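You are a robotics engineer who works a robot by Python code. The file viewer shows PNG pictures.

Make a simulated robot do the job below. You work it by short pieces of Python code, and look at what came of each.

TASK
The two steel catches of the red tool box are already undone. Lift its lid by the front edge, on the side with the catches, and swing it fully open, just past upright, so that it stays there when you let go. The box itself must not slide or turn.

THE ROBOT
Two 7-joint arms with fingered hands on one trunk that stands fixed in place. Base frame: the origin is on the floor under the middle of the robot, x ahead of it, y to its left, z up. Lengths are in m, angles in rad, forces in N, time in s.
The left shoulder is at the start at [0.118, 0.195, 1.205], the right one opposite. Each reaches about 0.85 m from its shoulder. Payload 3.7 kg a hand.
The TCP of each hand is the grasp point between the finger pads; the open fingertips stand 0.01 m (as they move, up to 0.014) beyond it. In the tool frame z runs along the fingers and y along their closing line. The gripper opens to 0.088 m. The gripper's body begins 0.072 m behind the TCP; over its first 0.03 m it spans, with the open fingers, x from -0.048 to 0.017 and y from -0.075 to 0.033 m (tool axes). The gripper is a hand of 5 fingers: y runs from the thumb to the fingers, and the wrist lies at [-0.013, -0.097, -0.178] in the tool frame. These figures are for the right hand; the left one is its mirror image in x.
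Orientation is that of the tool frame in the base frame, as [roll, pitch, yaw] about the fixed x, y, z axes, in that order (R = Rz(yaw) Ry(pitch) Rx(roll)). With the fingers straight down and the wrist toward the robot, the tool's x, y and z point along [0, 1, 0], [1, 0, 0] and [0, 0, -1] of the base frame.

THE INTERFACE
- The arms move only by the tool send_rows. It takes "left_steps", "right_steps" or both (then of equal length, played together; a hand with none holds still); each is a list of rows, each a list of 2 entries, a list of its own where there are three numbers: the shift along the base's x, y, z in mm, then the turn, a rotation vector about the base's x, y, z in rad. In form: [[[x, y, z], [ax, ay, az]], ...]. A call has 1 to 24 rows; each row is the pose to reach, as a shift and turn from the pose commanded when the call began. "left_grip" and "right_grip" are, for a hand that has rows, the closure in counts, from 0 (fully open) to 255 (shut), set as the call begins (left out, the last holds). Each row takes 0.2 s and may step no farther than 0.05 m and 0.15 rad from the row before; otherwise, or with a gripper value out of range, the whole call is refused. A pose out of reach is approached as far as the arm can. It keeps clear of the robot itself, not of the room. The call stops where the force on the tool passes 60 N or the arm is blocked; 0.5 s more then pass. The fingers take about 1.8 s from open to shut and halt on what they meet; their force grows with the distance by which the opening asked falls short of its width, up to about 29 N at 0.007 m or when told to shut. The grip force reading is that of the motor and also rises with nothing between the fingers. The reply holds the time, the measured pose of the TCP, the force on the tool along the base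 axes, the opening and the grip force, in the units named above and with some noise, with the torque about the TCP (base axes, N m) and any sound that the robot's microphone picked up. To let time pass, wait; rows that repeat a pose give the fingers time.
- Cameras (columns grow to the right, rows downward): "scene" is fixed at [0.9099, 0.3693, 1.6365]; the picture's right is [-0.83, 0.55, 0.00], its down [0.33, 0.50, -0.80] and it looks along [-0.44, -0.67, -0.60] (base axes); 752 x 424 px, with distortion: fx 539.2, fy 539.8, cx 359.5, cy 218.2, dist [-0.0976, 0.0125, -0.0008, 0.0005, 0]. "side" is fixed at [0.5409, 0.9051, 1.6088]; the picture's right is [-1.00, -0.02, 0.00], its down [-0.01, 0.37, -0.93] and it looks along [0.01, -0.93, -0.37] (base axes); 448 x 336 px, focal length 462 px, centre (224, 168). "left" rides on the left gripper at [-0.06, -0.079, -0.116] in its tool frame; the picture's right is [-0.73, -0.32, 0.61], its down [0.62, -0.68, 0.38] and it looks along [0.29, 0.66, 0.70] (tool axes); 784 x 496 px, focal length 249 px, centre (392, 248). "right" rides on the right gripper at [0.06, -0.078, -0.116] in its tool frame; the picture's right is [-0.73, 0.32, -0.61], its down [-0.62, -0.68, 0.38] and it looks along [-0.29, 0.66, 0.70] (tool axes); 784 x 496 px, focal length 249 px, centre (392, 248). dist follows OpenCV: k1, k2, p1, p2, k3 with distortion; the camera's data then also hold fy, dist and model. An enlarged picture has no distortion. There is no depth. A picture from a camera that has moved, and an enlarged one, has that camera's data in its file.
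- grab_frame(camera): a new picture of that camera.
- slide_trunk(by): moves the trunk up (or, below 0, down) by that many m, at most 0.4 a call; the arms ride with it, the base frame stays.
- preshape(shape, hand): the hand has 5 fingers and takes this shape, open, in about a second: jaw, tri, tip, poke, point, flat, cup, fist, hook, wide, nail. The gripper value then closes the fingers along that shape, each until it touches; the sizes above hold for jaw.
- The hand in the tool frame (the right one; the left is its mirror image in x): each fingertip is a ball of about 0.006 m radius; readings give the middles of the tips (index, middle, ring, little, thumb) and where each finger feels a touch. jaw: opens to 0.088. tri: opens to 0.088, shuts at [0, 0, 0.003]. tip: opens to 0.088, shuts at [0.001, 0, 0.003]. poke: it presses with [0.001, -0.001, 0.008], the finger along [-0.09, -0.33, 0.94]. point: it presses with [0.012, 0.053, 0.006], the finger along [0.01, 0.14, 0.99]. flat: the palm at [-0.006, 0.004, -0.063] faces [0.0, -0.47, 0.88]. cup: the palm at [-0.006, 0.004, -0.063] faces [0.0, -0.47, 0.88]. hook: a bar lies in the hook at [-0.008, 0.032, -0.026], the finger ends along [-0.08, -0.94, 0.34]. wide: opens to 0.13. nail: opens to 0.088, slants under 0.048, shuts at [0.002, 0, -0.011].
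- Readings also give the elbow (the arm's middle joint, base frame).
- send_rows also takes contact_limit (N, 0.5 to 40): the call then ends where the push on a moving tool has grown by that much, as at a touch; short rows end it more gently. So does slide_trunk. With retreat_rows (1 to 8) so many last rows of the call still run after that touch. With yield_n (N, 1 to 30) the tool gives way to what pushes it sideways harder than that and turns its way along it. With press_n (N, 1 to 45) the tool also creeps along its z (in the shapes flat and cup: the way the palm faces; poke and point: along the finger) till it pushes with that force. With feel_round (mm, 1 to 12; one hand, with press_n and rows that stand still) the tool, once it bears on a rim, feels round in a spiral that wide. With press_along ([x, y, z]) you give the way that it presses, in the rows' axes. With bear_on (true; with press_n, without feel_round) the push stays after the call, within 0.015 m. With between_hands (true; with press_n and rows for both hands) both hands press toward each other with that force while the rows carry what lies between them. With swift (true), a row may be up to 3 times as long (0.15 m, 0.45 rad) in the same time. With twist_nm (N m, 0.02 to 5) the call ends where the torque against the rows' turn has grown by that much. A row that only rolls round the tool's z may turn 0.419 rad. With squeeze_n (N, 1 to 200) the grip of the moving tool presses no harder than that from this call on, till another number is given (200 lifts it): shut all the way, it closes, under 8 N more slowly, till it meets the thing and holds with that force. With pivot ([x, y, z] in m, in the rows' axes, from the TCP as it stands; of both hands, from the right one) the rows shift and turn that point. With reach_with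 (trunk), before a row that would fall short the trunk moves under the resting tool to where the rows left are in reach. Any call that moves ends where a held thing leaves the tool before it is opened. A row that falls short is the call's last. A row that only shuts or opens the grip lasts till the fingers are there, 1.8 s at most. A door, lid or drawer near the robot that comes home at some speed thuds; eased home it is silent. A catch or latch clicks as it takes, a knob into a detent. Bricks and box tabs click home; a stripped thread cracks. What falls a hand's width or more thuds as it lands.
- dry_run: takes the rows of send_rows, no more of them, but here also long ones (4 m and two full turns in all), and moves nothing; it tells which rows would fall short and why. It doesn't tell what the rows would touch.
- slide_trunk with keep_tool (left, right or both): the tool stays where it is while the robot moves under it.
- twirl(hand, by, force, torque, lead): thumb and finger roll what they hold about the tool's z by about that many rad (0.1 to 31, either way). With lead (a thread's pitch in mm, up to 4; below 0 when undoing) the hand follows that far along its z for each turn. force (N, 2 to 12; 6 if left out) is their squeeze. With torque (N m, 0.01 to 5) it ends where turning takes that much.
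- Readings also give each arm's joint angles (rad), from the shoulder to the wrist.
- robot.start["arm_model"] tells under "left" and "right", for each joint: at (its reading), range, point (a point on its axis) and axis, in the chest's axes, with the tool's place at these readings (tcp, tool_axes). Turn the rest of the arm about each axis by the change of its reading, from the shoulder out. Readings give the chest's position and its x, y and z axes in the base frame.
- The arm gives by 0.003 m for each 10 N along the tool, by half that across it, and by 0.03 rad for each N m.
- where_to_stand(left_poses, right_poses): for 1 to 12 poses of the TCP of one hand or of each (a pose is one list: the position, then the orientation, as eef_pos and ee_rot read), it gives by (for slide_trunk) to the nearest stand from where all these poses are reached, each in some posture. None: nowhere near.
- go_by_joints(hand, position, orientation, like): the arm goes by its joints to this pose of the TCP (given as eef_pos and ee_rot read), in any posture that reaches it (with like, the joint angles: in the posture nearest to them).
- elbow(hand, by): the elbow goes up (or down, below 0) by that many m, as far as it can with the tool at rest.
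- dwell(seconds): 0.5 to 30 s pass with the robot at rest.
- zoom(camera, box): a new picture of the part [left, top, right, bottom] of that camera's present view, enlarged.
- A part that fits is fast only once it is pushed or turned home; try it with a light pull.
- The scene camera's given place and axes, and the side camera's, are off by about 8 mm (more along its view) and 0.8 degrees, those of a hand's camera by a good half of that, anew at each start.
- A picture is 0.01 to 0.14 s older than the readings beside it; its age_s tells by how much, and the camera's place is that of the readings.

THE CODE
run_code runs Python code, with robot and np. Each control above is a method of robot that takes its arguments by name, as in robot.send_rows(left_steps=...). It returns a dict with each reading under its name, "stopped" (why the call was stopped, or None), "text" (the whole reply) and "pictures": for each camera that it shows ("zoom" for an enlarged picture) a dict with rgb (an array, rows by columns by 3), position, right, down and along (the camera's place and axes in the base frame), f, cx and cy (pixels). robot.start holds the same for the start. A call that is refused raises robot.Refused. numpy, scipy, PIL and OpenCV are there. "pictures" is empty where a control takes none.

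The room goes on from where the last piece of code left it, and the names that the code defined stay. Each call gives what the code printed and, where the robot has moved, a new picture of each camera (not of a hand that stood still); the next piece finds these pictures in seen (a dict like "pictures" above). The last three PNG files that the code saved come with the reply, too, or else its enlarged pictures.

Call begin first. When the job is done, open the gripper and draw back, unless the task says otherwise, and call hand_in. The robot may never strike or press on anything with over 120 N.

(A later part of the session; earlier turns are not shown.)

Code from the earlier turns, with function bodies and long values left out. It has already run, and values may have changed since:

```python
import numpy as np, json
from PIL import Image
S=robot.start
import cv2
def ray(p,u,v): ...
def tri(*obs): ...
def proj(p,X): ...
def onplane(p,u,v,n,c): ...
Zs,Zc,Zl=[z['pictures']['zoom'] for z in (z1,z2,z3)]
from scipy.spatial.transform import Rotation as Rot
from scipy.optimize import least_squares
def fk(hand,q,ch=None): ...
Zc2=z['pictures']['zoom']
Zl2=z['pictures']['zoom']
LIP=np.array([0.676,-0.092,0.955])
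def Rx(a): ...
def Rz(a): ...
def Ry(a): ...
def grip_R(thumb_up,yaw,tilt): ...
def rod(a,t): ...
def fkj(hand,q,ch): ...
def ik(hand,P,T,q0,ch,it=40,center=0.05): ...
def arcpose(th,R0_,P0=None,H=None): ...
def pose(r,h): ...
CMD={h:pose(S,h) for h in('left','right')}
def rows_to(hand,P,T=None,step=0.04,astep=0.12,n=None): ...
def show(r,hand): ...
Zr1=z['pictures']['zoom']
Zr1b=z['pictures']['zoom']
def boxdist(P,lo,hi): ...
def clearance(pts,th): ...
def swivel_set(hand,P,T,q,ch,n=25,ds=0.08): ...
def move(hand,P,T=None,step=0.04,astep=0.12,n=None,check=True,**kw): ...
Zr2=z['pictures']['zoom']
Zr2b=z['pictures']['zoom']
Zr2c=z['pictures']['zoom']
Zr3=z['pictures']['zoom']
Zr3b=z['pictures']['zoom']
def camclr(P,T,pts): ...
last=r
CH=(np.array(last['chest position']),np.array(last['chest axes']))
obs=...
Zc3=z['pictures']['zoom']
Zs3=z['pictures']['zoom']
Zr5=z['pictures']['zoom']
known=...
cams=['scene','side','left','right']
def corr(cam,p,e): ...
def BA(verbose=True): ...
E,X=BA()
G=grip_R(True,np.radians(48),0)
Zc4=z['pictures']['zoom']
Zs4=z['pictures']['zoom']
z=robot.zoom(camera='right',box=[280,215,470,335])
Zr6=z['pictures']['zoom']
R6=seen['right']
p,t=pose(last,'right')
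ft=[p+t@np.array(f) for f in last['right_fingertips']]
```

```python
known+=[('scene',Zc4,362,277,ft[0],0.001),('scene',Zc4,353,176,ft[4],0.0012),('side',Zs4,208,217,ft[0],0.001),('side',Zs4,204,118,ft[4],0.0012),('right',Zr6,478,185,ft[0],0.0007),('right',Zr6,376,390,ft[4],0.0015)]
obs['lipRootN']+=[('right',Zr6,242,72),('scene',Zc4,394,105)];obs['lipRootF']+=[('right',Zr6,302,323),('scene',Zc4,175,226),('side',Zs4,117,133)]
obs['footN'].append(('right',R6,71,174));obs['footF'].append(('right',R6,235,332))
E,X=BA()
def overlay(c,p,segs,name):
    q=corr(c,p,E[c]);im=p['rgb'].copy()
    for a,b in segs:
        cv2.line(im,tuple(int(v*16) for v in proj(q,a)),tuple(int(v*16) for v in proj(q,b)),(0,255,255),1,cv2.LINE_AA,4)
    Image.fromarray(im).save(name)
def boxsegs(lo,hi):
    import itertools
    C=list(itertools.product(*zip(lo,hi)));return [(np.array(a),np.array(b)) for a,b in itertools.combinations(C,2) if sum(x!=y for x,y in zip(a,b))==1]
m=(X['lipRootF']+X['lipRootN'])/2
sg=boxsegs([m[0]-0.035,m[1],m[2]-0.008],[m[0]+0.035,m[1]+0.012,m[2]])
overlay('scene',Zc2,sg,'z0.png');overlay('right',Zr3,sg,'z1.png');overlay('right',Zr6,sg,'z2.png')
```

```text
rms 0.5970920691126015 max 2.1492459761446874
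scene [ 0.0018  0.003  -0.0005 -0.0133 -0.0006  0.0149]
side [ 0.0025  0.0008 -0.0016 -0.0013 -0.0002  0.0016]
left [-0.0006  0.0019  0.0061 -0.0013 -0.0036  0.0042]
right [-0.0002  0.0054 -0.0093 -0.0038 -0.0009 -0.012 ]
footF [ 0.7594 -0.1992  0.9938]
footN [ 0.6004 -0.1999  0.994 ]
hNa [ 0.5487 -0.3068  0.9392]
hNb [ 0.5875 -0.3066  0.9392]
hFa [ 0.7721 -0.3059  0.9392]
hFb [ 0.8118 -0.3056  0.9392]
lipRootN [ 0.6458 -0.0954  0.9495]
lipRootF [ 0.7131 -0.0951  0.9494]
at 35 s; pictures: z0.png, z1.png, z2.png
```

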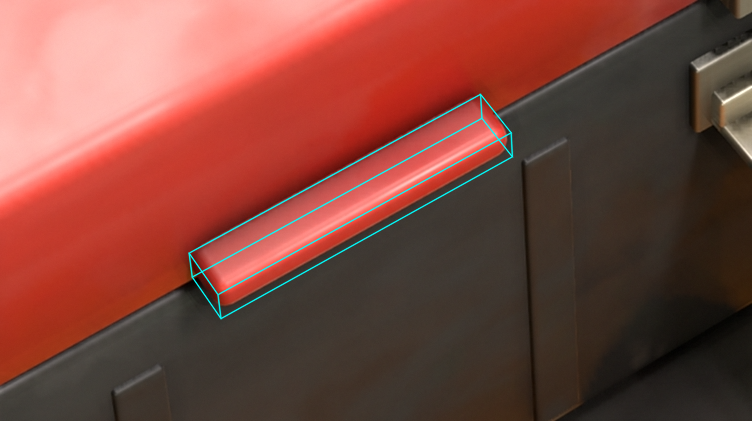

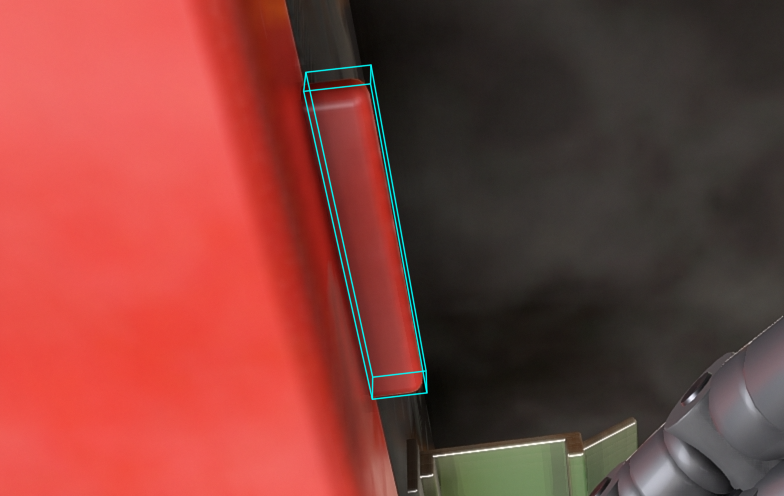

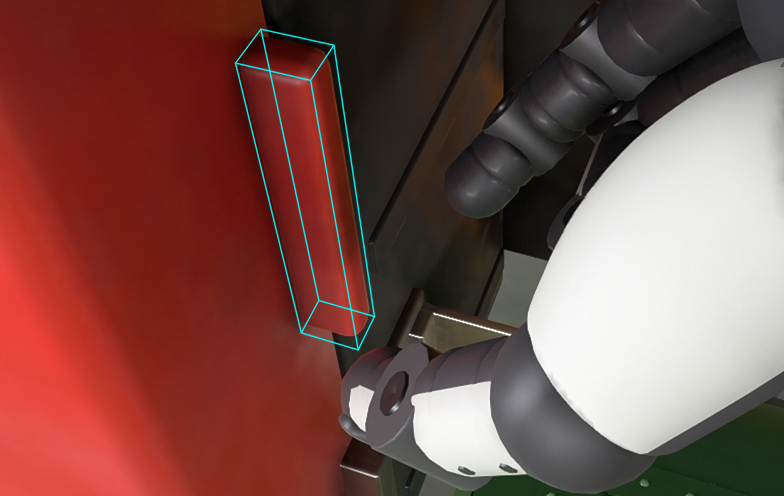

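```python
r=move('right',[0.677,-0.074,0.9455],G,step=0.006,right_grip=190)
r=robot.dwell(seconds=1.0);show(r,'right');F0=np.array(r['right_wrist_force']);print(r['right_fingertips'])
r=move('right',[0.677,-0.082,0.9455],G,step=0.002,contact_limit=2.0)
r=robot.dwell(seconds=0.6);show(r,'right');last=r
z=robot.zoom(camera='scene',box=[285,340,385,410]);Image.fromarray(z['pictures']['zoom']['rgb']).save('z0.png')
z=robot.zoom(camera='side',box=[145,243,209,291]);Image.fromarray(z['pictures']['zoom']['rgb']).save('z1.png')
z=robot.zoom(camera='right',box=[300,225,470,335]);Image.fromarray(z['pictures']['zoom']['rgb']).save('z2.png')
```

```text
stopped None pos [ 0.6769 -0.0735  0.9443] rot [-1.568, 0.004, -2.3] F [-0.6, -0.5, 0.7] M [-0.02, -0.04, 0.04] w 0.0212 gf 0.0 q [1.199, -0.049, -1.808, 0.794, 0.468, -1.379, -1.175] elb [0.3603, -0.1507, 1.1735]
stopped None pos [ 0.6768 -0.0735  0.9444] rot [-1.569, 0.003, -2.297] F [0.1, -1.1, -0.9] M [-0.02, -0.04, -0.01] w 0.0231 gf 0.1 q [1.199, -0.049, -1.808, 0.794, 0.469, -1.379, -1.175] elb [0.3603, -0.1507, 1.1735]
[[0.0006, 0.017, 0.0029], [-0.007, -0.0028, -0.0388], [-0.0213, -0.0051, -0.0463], [-0.0317, -0.0067, -0.0517], [-0.0002, -0.0175, 0.0026]]
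stopped None pos [ 0.6759 -0.0811  0.9455] rot [-1.569, 0.004, -2.3] F [0.2, 0.0, 0.5] M [-0.01, -0.02, 0.02] w 0.0231 gf 0.1 q [1.171, -0.01, -1.726, 0.834, 0.391, -1.401, -1.203] elb [0.3624, -0.1621, 1.1668]
stopped None pos [ 0.676  -0.0812  0.9456] rot [-1.57, 0.002, -2.3] F [0.0, 0.0, -0.4] M [-0.02, 0.01, -0.01] w 0.0231 gf 0.0 q [1.171, -0.01, -1.726, 0.834, 0.391, -1.401, -1.203] elb [0.3624, -0.1621, 1.1668]
at 39 s; pictures: scene, right, side, z0.png, z1.png, z2.png
```

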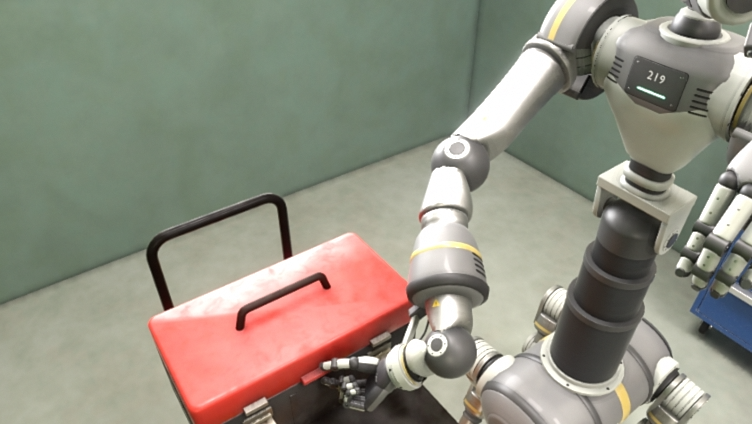

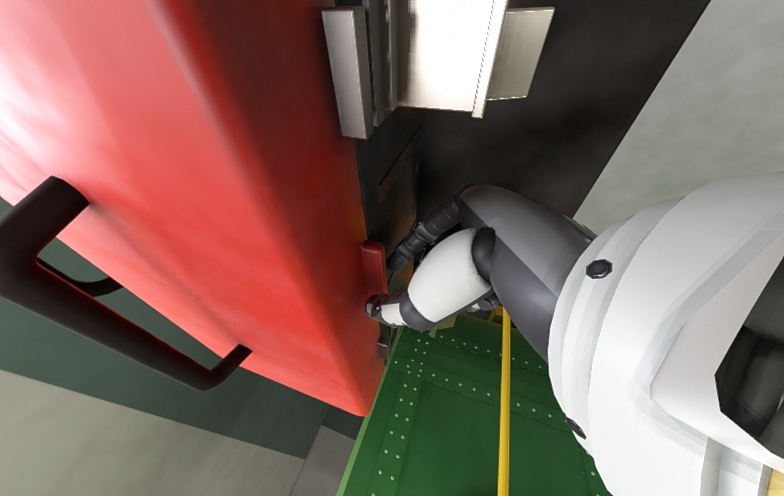

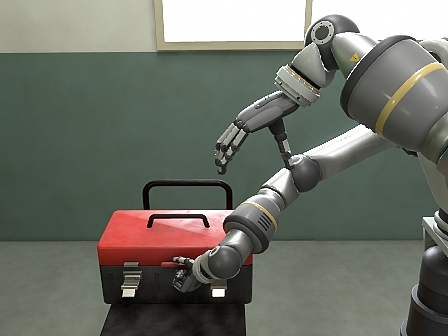

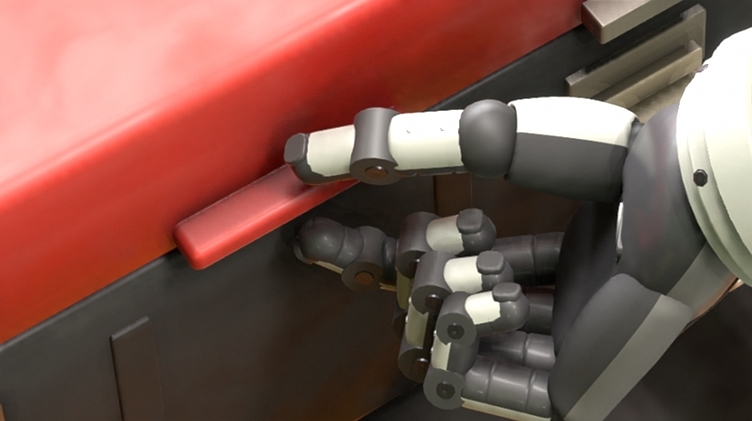

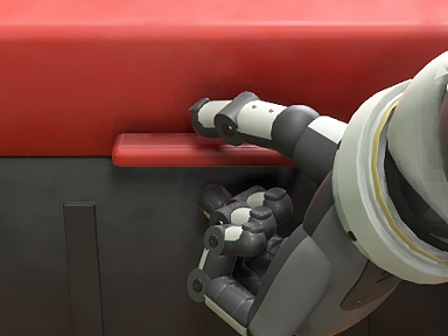

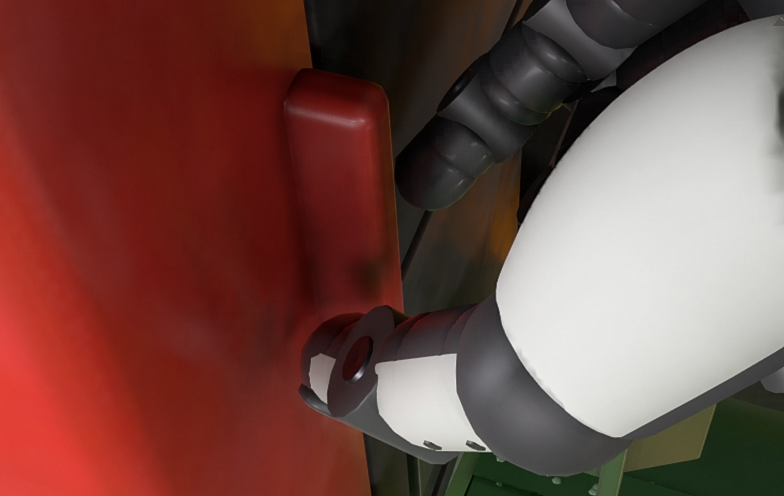

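```python
def touches(r):return {k:v for k,v in r.items() if 'touch' in k and 'right' in k}
for y in np.arange(-0.084,-0.0925,-0.001):
    r=move('right',[0.677,y,0.9455],G,quiet=True,check=False)
    r=robot.dwell(seconds=1.0);last=r
    print(round(y,4),r['right_eef_pos'],r['right_wrist_force'],r['right_wrist_torque'],touches(r),r['right_fingertips'][0],r['right_fingertips'][4])
    if r['right_wrist_force'][1]>1.6 or touches(r):break
print(r['text'])
```

```text
-0.084 [0.6763, -0.0832, 0.9453] [-0.1, -0.1, -0.5] [0.02, -0.02, -0.02] {} [0.0006, 0.017, 0.0029] [-0.0002, -0.0175, 0.0026]
-0.085 [0.6759, -0.0853, 0.9455] [-1.5, -0.2, -0.7] [0.01, 0.01, 0.01] {} [0.0006, 0.017, 0.0029] [-0.0002, -0.0175, 0.0026]
-0.086 [0.676, -0.0872, 0.9464] [-0.8, -0.5, 0.2] [0.02, 0.01, 0.01] {} [0.0006, 0.017, 0.0029] [-0.0002, -0.0175, 0.0026]
-0.087 [0.676, -0.0872, 0.9464] [0.6, 0.2, 0.1] [-0.02, 0.02, 0.01] {} [0.0006, 0.017, 0.0029] [-0.0002, -0.0175, 0.0026]
-0.088 [0.6755, -0.0866, 0.9451] [0.3, 0.2, -1.3] [0.01, 0.02, -0.03] {'right_touch': [[0.0032, 0.0175, 0.01], None, None, None, [0.0031, -0.0205, 0.0101]]} [0.0006, 0.017, 0.0029] [-0.0002, -0.0175, 0.0026]
clock: 46.0
left_eef_pos: [0.5005, 0.2724, 1.3612]
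left_ee_rot: [-3.141, 0.002, 1.57]
left_wrist_force: [1.0, 0.8, -0.4]
left_mean force: [0.16, 0.0, -0.19]
left_wrist_torque: [0.01, -0.01, 0.03]
left_width: 0.0875
left_gripper_force: 0.1
left_shape: jaw
left_fingertips: [[-0.0057, 0.049, 0.0025], [0.0087, 0.0497, 0.0025], [0.0229, 0.0499, 0.0002], [0.0357, 0.0482, -0.0163], [-0.0004, -0.0503, 0.0008]]
left_joint angles: [2.098, 1.108, -1.456, 1.895, 1.503, -1.574, 0.782]
left_elbow: [0.2115, 0.4793, 1.3934]
right_eef_pos: [0.6755, -0.0866, 0.9451]
right_ee_rot: [-1.569, 0.002, -2.301]
right_wrist_force: [0.3, 0.2, -1.3]
right_mean force: [-0.21, 0.51, -0.15]
right_wrist_torque: [0.01, 0.02, -0.03]
right_width: 0.0232
right_gripper_force: 0.0
right_shape: tip
right_fingertips: [[0.0006, 0.017, 0.0029], [-0.007, -0.0028, -0.0388], [-0.0213, -0.0051, -0.0463], [-0.0317, -0.0067, -0.0517], [-0.0002, -0.0175, 0.0026]]
right_touch: [[0.0032, 0.0175, 0.01], -, -, -, [0.0031, -0.0205, 0.0101]]
right_joint angles: [1.171, 0.005, -1.726, 0.852, 0.389, -1.401, -1.203]
right_elbow: [0.3628, -0.1678, 1.1655]
trunk travel left (down, up): [-0.325, 0.09]
chest position: [0.0393, 0.001, 1.3094]
chest axes: [[0.9995, 0.0, -0.0302], [0.0, 1.0, -0.0001], [0.0302, 0.0001, 0.9995]]
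at 46 s; pictures: scene, right, side
```

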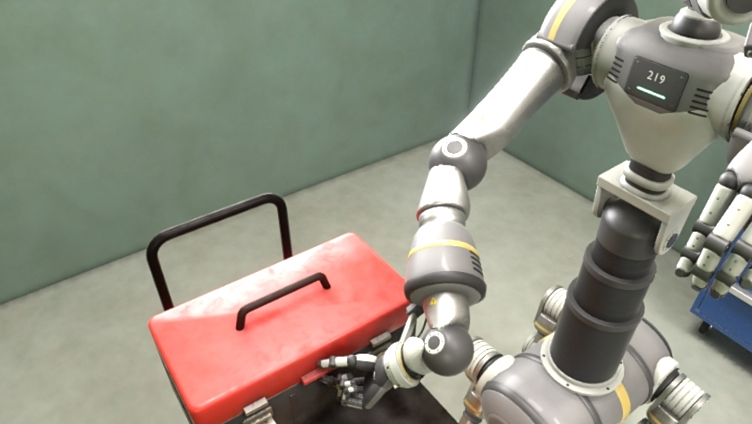

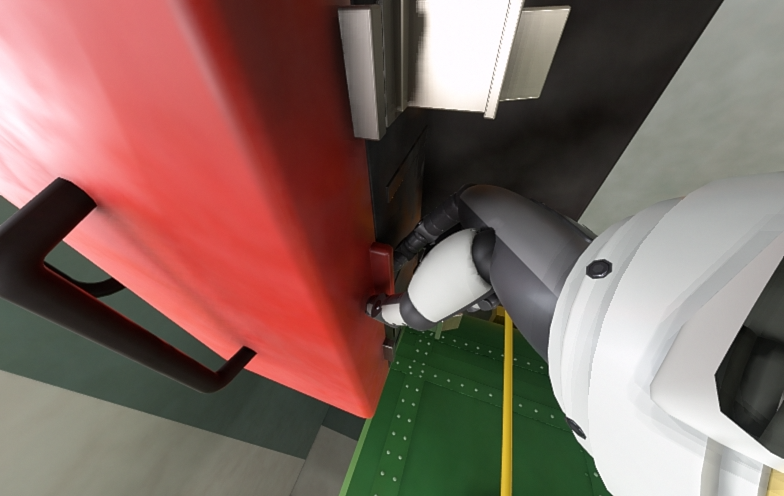

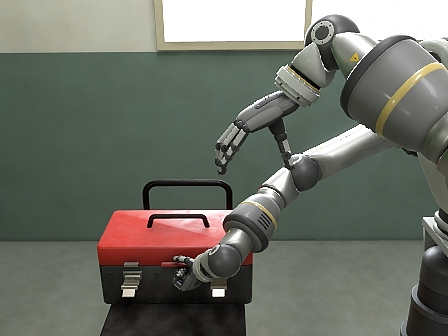

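```python
def st(r):
    print(r['stopped'],'pos',r['right_eef_pos'],'Fm',r.get('right_mean force'),'M',r['right_wrist_torque'],'w',r['right_width'],'gf',r['right_gripper_force'],'touch',r.get('right_touch'),'tips',r['right_fingertips'][0],r['right_fingertips'][4])
r=move('right',[0.677,-0.0868,0.9455],G,quiet=True,check=False)
r=robot.dwell(seconds=0.6);st(r)
Z=[[[0,0,0],[0,0,0]]]
r=robot.send_rows(right_steps=Z*3,right_grip=215);st(r)
r=robot.send_rows(right_steps=Z*6,right_grip=255,squeeze_n=10);st(r)
r=robot.dwell(seconds=1.0);st(r);last=r
def zooms(P=None):
    P=np.array(last['right_eef_pos']) if P is None else P
    a=proj(corr('scene',S['pictures']['scene'],E['scene']),P);a=np.clip(a,[55,35],[697,389])
    z=robot.zoom(camera='scene',box=[int(a[0]-55),int(a[1]-35),int(a[0]+55),int(a[1]+35)]);Image.fromarray(z['pictures']['zoom']['rgb']).save('z0.png')
    a=proj(corr('side',S['pictures']['side'],E['side']),P)
    z=robot.zoom(camera='side',box=[int(a[0]-32),int(a[1]-24),int(a[0]+32),int(a[1]+24)]);Image.fromarray(z['pictures']['zoom']['rgb']).save('z1.png')
    z=robot.zoom(camera='right',box=[300,225,470,335]);Image.fromarray(z['pictures']['zoom']['rgb']).save('z2.png')
zooms()
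```

```text
None pos [0.6755, -0.0865, 0.9452] Fm [-0.05, 0.43, 0.47] M [-0.02, 0.02, 0.04] w 0.0241 gf 0.1 touch [None, None, None, None, [0.0029, -0.0208, 0.0098]] tips [0.0006, 0.017, 0.0029] [-0.0002, -0.0175, 0.0026]
None pos [0.6763, -0.0866, 0.946] Fm [0.0, -0.34, 0.56] M [-0.01, 0.0, 0.01] w 0.0137 gf 2.6 touch [[0.0003, 0.0038, 0.0016], None, None, None, [0.0009, -0.0043, 0.0015]] tips [0.001, 0.0084, 0.002] [0.0004, -0.0095, 0.0024]
None pos [0.6761, -0.0866, 0.9462] Fm [-0.23, -0.08, 0.7] M [-0.01, -0.02, -0.01] w 0.009 gf 10.0 touch [[0.0007, 0.004, 0.002], None, None, None, [0.001, -0.0038, 0.0027]] tips [0.0006, 0.0067, 0.0016] [0.0009, -0.0078, 0.0011]
None pos [0.6761, -0.0866, 0.9463] Fm [-1.25, 0.56, 0.84] M [-0.03, 0.02, 0.01] w 0.0081 gf 10.0 touch [[0.001, 0.0037, 0.0025], None, None, None, [0.0003, -0.0041, 0.0017]] tips [-0.0001, 0.0076, 0.0035] [0.0009, -0.0078, 0.0011]
at 51 s; pictures: scene, right, side, z0.png, z1.png, z2.png
```

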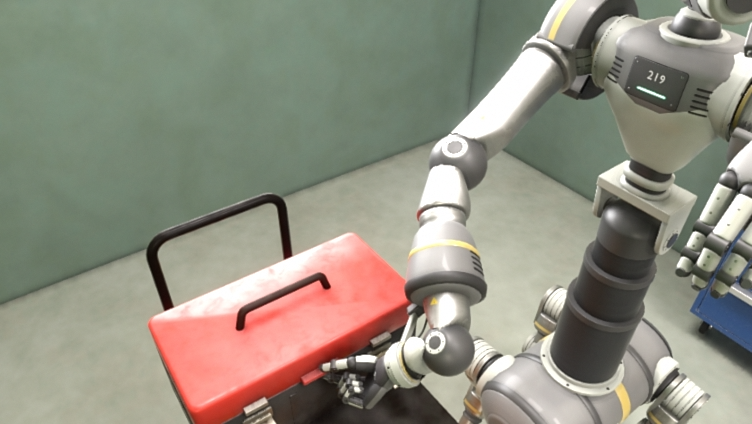

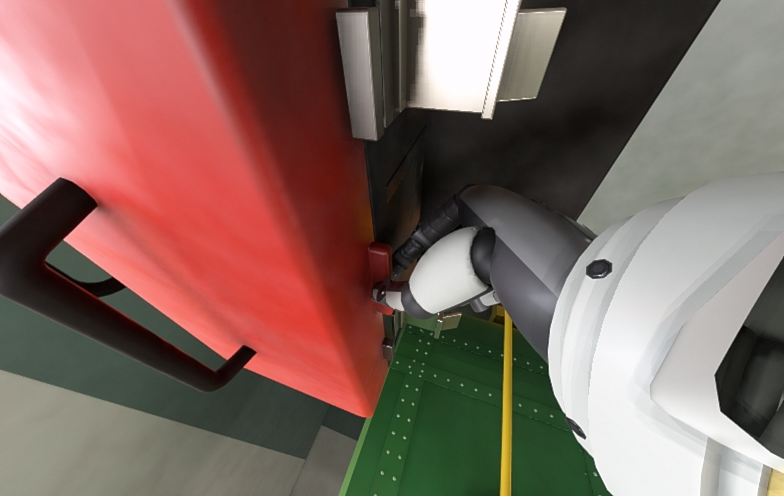

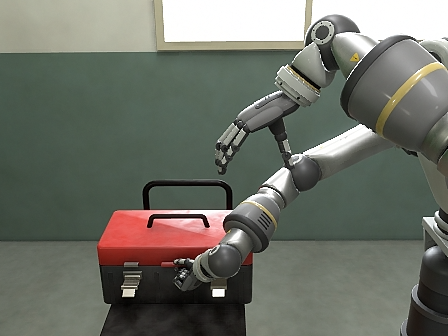

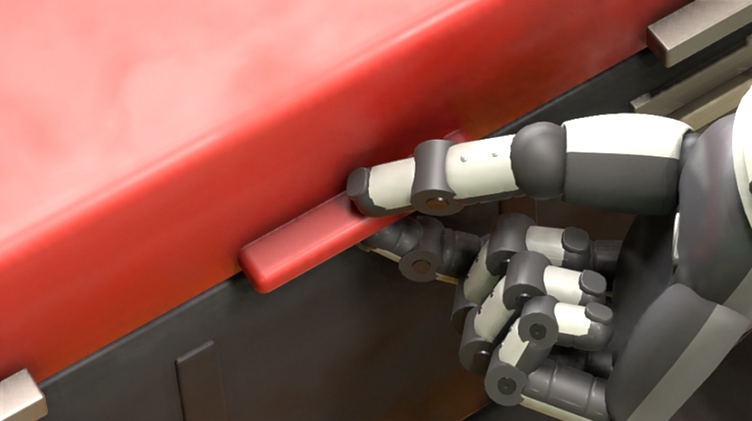

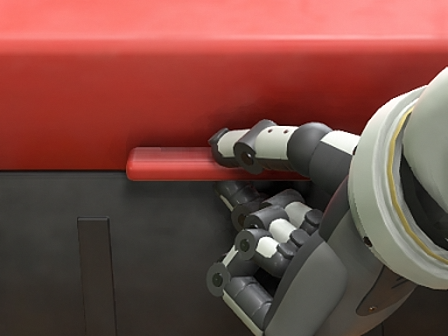

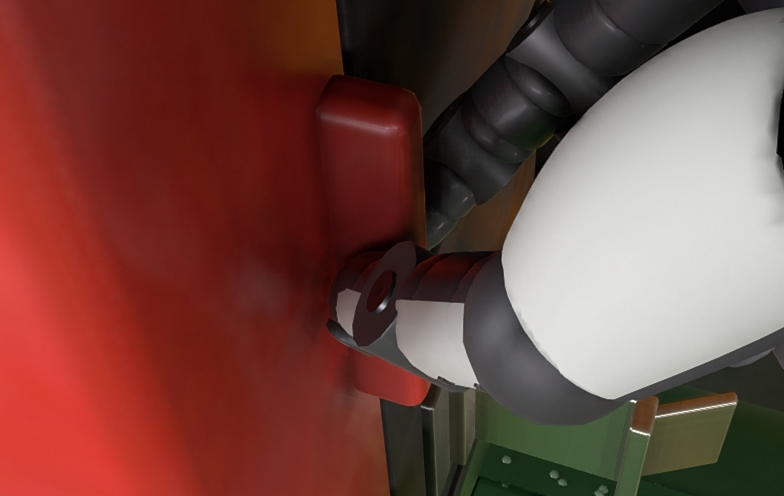

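```python
HINGE=np.array([0.677,-0.3057,0.9402]);P0=np.array([0.677,-0.0868,0.9455])
TH=0.0;OFF=np.zeros(3);LOG=[]
def arc_to(deg,off=None,per=1.0,dw=0.6,**kw):
    global TH,OFF,last
    off=OFF.copy() if off is None else np.array(off,float)
    n=int(min(24,max(1,np.ceil(abs(deg-TH)/per))));p0,T0=CMD['right'];rows=[]
    for i in range(1,n+1):
        s=i/n;P,T=arcpose(np.radians(TH+(deg-TH)*s),G,P0+OFF+(off-OFF)*s,HINGE)
        rows.append([list((P-p0)*1000),list(Rot.from_matrix(T@T0.T).as_rotvec())])
    t=robot.dry_run(right_steps=rows)['text']
    if 'every row is in reach' not in t:raise RuntimeError(t)
    r=robot.send_rows(right_steps=rows,**kw);last=r
    if r['stopped']:
        print('STOPPED',r['text']);CMD['right']=pose(r,'right');return None
    CMD['right']=(P,T);TH=deg;OFF=off
    r=robot.dwell(seconds=dw);last=r
    F=Rx(np.radians(deg)).T@np.array(r['right_mean force'])
    ch=(np.array(r['chest position']),np.array(r['chest axes']))
    tc=r.get('right_touch')
    print(f"th {deg:.1f} off {off*1000} F(x,rad,tan) {F.round(2)} w {r['right_width']} gf {r['right_gripper_force']} dpos {((np.array(r['right_eef_pos'])-P)*1000).round(1)} touch {None if tc is None else [tc[0],tc[4]]} clr {clearance(fkj('right',r['right_joint angles'],ch)[2],np.radians(deg)):.3f}")
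    LOG.append((deg,F,r['right_eef_pos']))
    return F
for d in (1,2.5,5):
    F=arc_to(d,per=0.5)
    if F is None or np.abs(F).max()>9:break
zooms()
```

```text
th 1.0 off [0. 0. 0.] F(x,rad,tan) [-2.24  0.85 -2.93] w 0.0076 gf 9.8 dpos [-1.8  1.3 -0.4] touch [[0.0014, 0.0057, 0.0031], [0.0013, -0.0029, 0.0022]] clr 0.100
th 2.5 off [0. 0. 0.] F(x,rad,tan) [-2.52  0.83 -2.92] w 0.0086 gf 10.6 dpos [-0.5 -0.5  1. ] touch [[0.0016, 0.0052, 0.0024], [0.0011, -0.0033, 0.0026]] clr 0.100
th 5.0 off [0. 0. 0.] F(x,rad,tan) [-2.49  0.76 -3.05] w 0.0086 gf 9.9 dpos [-2.6 -0.9 -0.9] touch [[0.0009, 0.0045, 0.0023], [0.0011, -0.003, 0.0026]] clr 0.099
at 56 s; pictures: scene, right, side, z0.png, z1.png, z2.png
```

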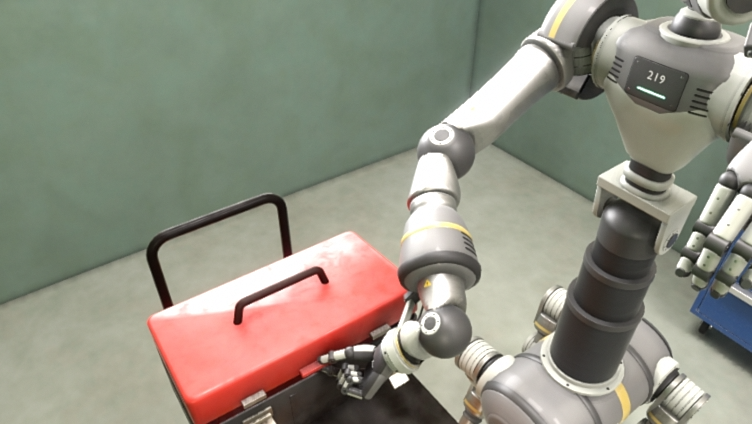

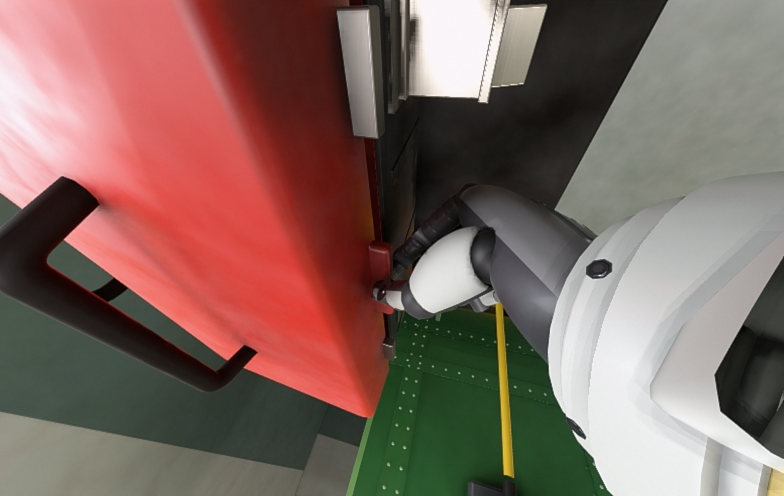

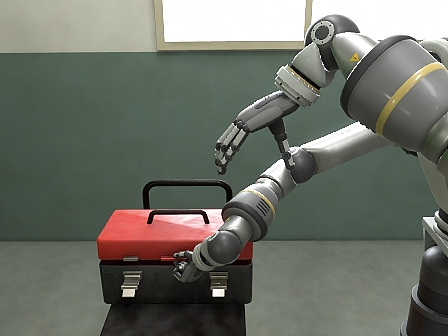

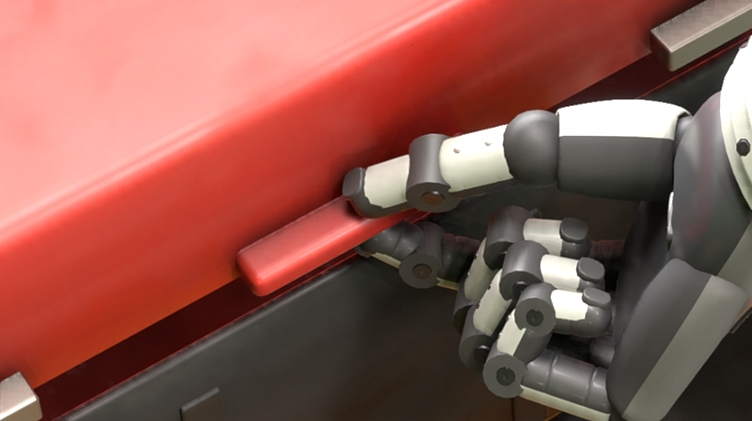

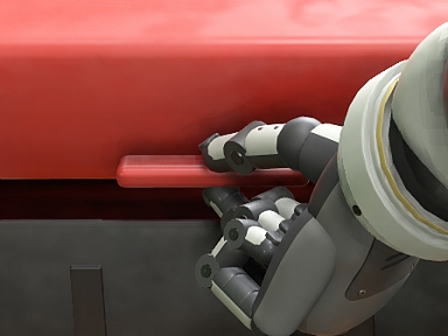

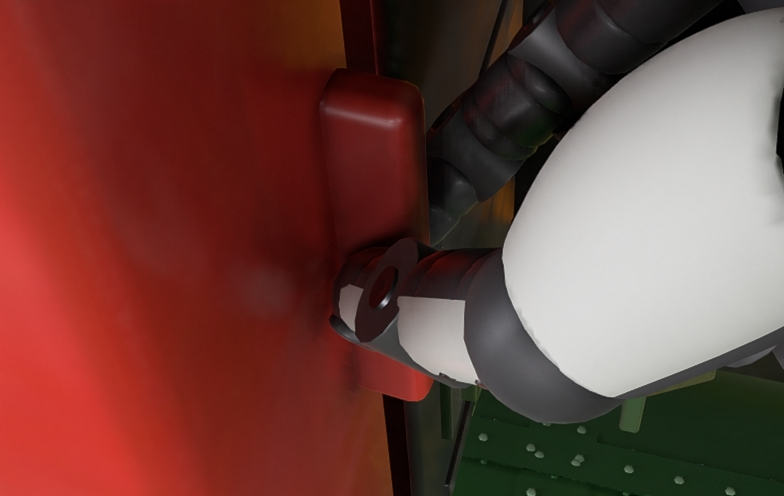

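```python
def swing(degs,F=None,target=(-1.2,1.0)):
    F=LOG[-1][1]
    for d in degs:
        off=OFF.copy()
        off[0]+=np.clip(0.00025*(F[0]-target[0]),-0.0005,0.0005)
        off[1]+=np.clip(0.00025*(F[1]-target[1]),-0.0008,0.0008)
        F=arc_to(d,off,per=1.0)
        tc=last.get('right_touch')
        if F is None or np.abs(F).max()>6.5 or tc is None or tc[0] is None or tc[4] is None or last['right_width']<0.0055:
            print('halt');return False
    return True
swing([9,13,18,23,28])
zooms()
```

```text
th 9.0 off [-0.3225 -0.0607  0.    ] F(x,rad,tan) [ 0.57  1.46 -2.24] w 0.0086 gf 10.3 dpos [-1.3  0.5  0.6] touch [[0.0004, 0.0048, 0.002], [0.0001, -0.0043, 0.002]] clr 0.098
th 13.0 off [0.12   0.0539 0.    ] F(x,rad,tan) [-0.94  1.12 -2.58] w 0.0086 gf 10.4 dpos [-0.5  0.2 -0.4] touch [[0.0015, 0.0051, 0.0028], [0.0004, -0.0025, 0.0022]] clr 0.099
th 18.0 off [0.185  0.0836 0.    ] F(x,rad,tan) [-0.69  0.4  -2.18] w 0.0093 gf 9.9 dpos [-0.9 -1.4 -0.5] touch [[0.0013, 0.0052, 0.0024], [0.0011, -0.0029, 0.0027]] clr 0.099
th 23.0 off [ 0.3125 -0.0674  0.    ] F(x,rad,tan) [ 0.33  2.18 -2.42] w 0.0084 gf 10.8 dpos [-0.9  1.5  0.3] touch [[0.0025, 0.004, 0.0032], [0.002, -0.003, 0.0024]] clr 0.101
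th 28.0 off [0.695  0.2267 0.    ] F(x,rad,tan) [-0.16  2.34 -1.89] w 0.0078 gf 9.8 dpos [-0.5  0.   1.1] touch [[0.0027, 0.0047, 0.0032], [0.0018, -0.0042, 0.0016]] clr 0.103
at 66 s; pictures: scene, right, side, z0.png, z1.png, z2.png
```

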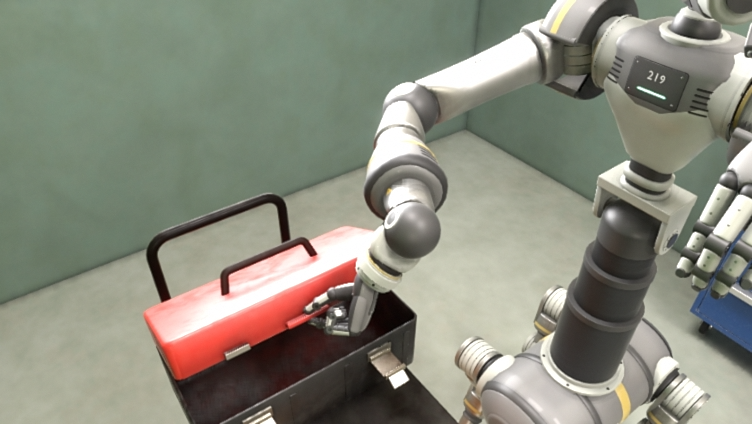

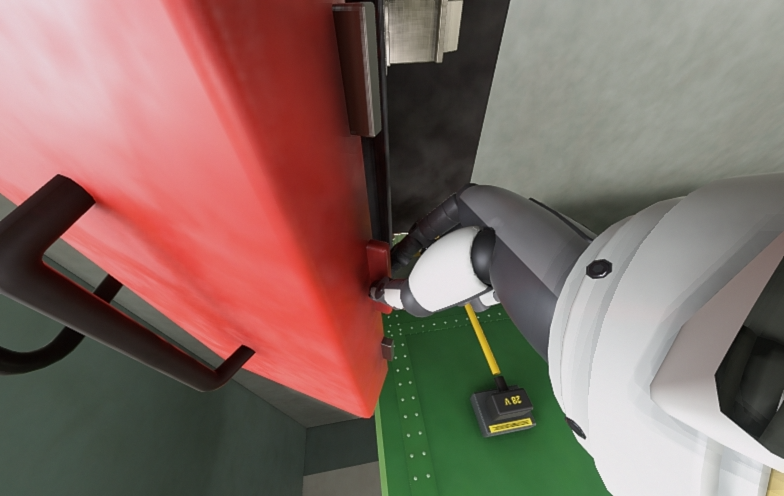

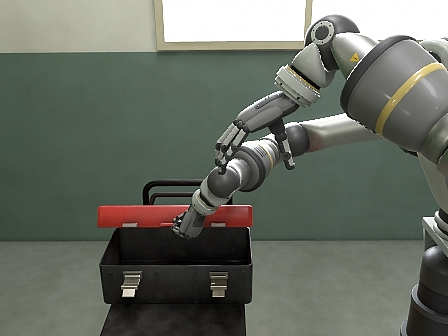

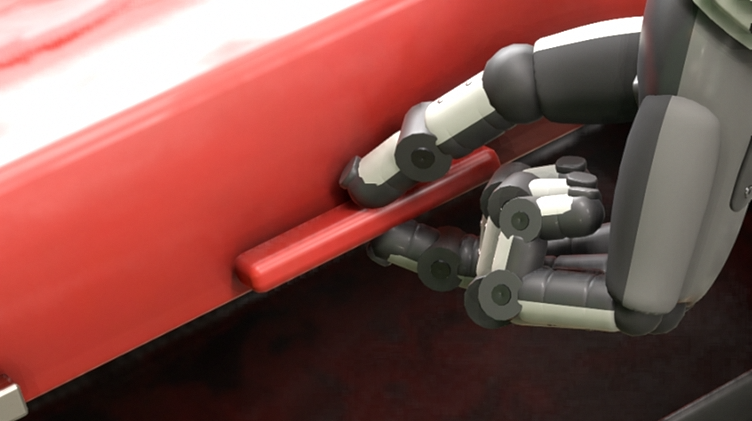

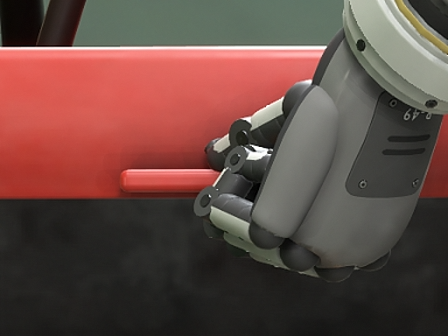

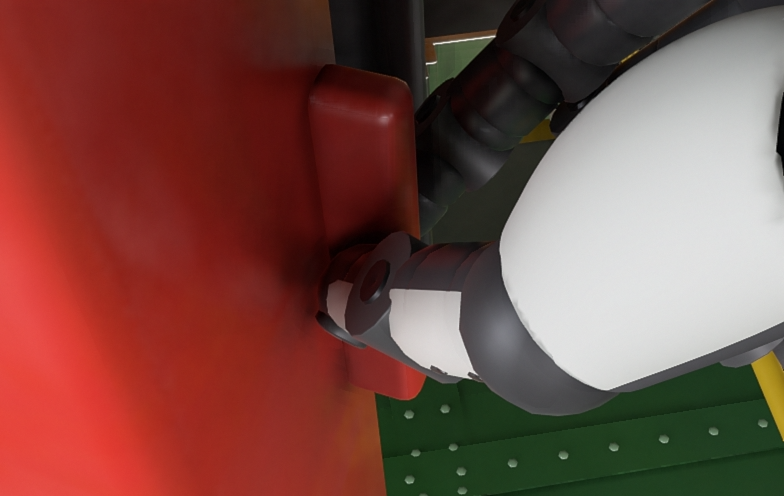

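```python
swing([33,38,43,48,53,58,63],target=(-0.5,1.0))
zooms()
```

```text
th 33.0 off [0.78   0.5609 0.    ] F(x,rad,tan) [ 0.95  1.9  -1.63] w 0.0081 gf 10.1 dpos [-1.4 -0.7  1.3] touch [[0.0024, 0.0036, 0.0026], [0.0017, -0.0036, 0.0021]] clr 0.105
th 38.0 off [1.1425 0.786  0.    ] F(x,rad,tan) [-0.19  0.68 -1.46] w 0.0081 gf 9.6 dpos [-1.3 -1.2  1.3] touch [[0.0035, 0.0034, 0.0032], [0.0027, -0.0039, 0.002]] clr 0.107
th 43.0 off [1.22   0.7053 0.    ] F(x,rad,tan) [-0.63  0.63 -1.23] w 0.0081 gf 10.2 dpos [-0.   0.6 -0.7] touch [[0.003, 0.0044, 0.0029], [0.0028, -0.0034, 0.0017]] clr 0.109
th 48.0 off [1.1875 0.6129 0.    ] F(x,rad,tan) [-0.54  1.94 -1.12] w 0.0081 gf 10.0 dpos [-1.3  0.3  1.4] touch [[0.0037, 0.0034, 0.0027], [0.0045, -0.0045, 0.0035]] clr 0.112
th 53.0 off [1.1775 0.8474 0.    ] F(x,rad,tan) [ 1.16  1.57 -0.42] w 0.0081 gf 10.5 dpos [-0.8  0.5  0.9] touch [[0.002, 0.0041, 0.0015], [0.0039, -0.0037, 0.0024]] clr 0.114
th 58.0 off [1.5925 0.9896 0.    ] F(x,rad,tan) [-0.75  0.66 -0.6 ] w 0.0081 gf 10.5 dpos [-0.5 -0.1  1.9] touch [[0.0034, 0.0042, 0.0026], [0.0044, -0.0035, 0.003]] clr 0.117
th 63.0 off [1.53   0.9044 0.    ] F(x,rad,tan) [-0.65  1.02 -0.26] w 0.0082 gf 10.0 dpos [-0.9  0.1  1.5] touch [[0.0029, 0.0044, 0.0022], [0.0048, -0.005, 0.0036]] clr 0.119
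at 79 s; pictures: scene, right, side, z0.png, z1.png, z2.png
```

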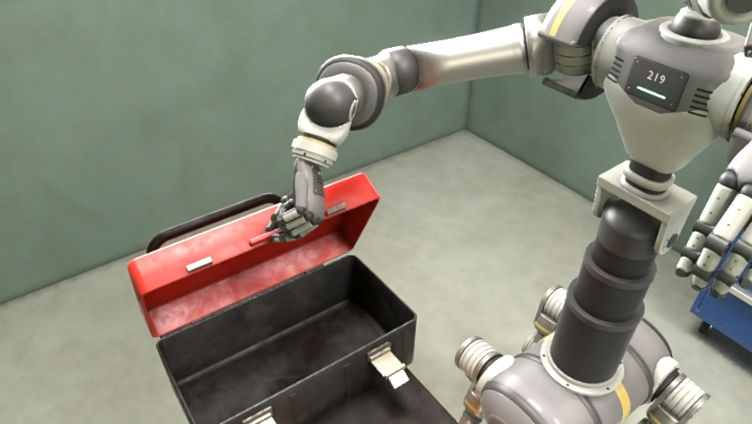

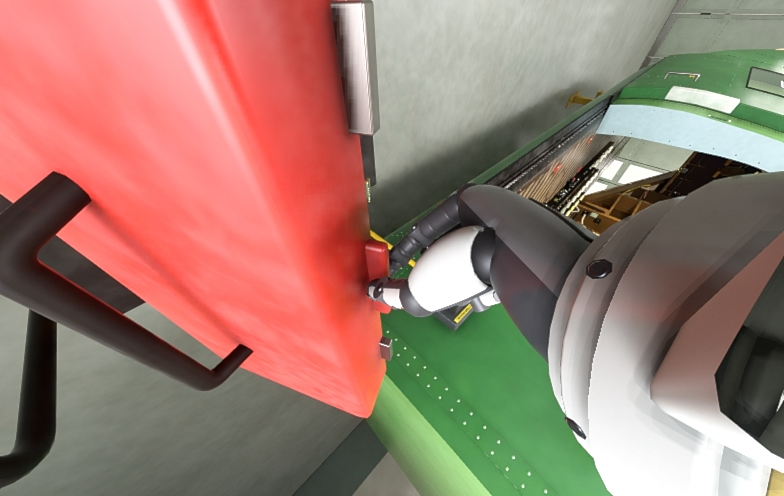

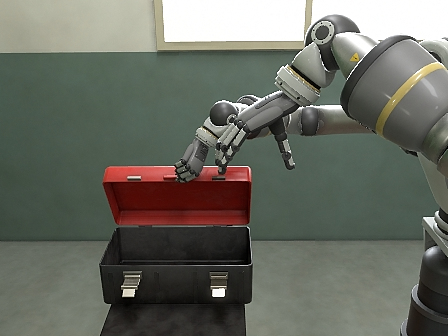

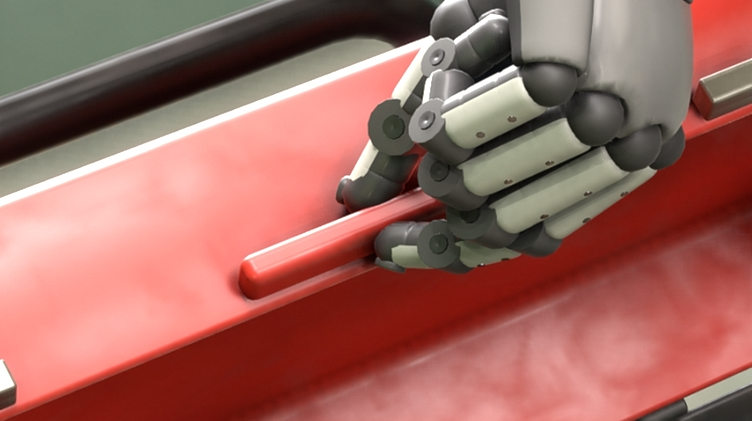

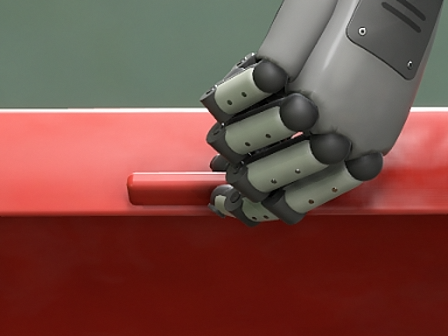

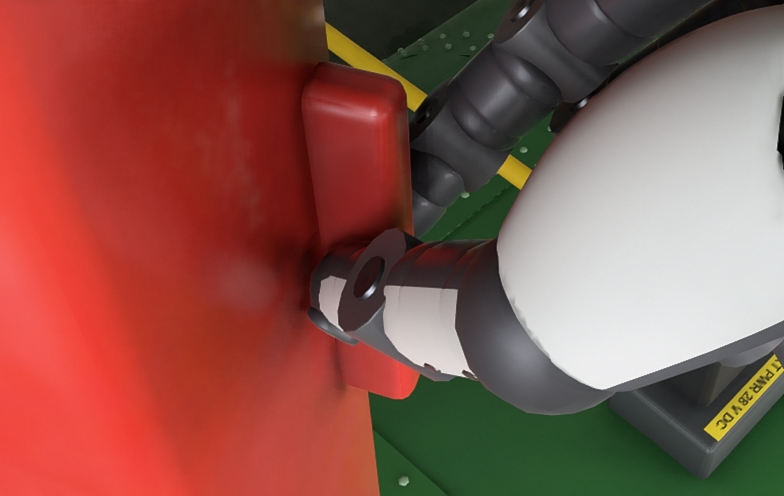

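```python
for d,off in ((68,[0.001,0.0004,0]),(73,[0.0006,0.0,0]),(78,[0.0003,-0.0002,0]),(83,[0.0002,-0.0002,0]),(88,[0.0002,-0.0002,0])):
    F=arc_to(d,off)
    tc=last.get('right_touch')
    if F is None or np.abs(F).max()>4.5 or tc is None or tc[0] is None or tc[4] is None:break
zooms()
```

```text
th 68.0 off [1.  0.4 0. ] F(x,rad,tan) [0.05 2.69 0.07] w 0.0082 gf 9.4 dpos [-0.5  0.3  2.2] touch [[0.0035, 0.0042, 0.0021], [0.0041, -0.0049, 0.0044]] clr 0.121
th 73.0 off [0.6 0.  0. ] F(x,rad,tan) [-0.58  1.31  0.3 ] w 0.0076 gf 10.2 dpos [-1.6 -1.   1.6] touch [[0.0012, 0.0032, 0.0019], [0.0033, -0.0055, 0.0026]] clr 0.124
th 78.0 off [ 0.3 -0.2  0. ] F(x,rad,tan) [-0.18  0.93  0.7 ] w 0.0082 gf 9.2 dpos [-0.5 -0.4 -0.3] touch [[0.0012, 0.0035, 0.0021], [0.0026, -0.005, 0.003]] clr 0.125
th 83.0 off [ 0.2 -0.2  0. ] F(x,rad,tan) [0.02 0.34 0.37] w 0.0091 gf 10.3 dpos [-0.8 -1.4  1.1] touch [[0.0012, 0.0031, 0.0022], [0.0011, -0.0051, 0.0018]] clr 0.126
th 88.0 off [ 0.2 -0.2  0. ] F(x,rad,tan) [ 0.06 -0.15  1.17] w 0.009 gf 10.0 dpos [-1.5 -0.4  0.8] touch [[0.0007, 0.0025, 0.0017], [0.0009, -0.0052, 0.0018]] clr 0.128
at 89 s; pictures: scene, right, side, z0.png, z1.png, z2.png
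```

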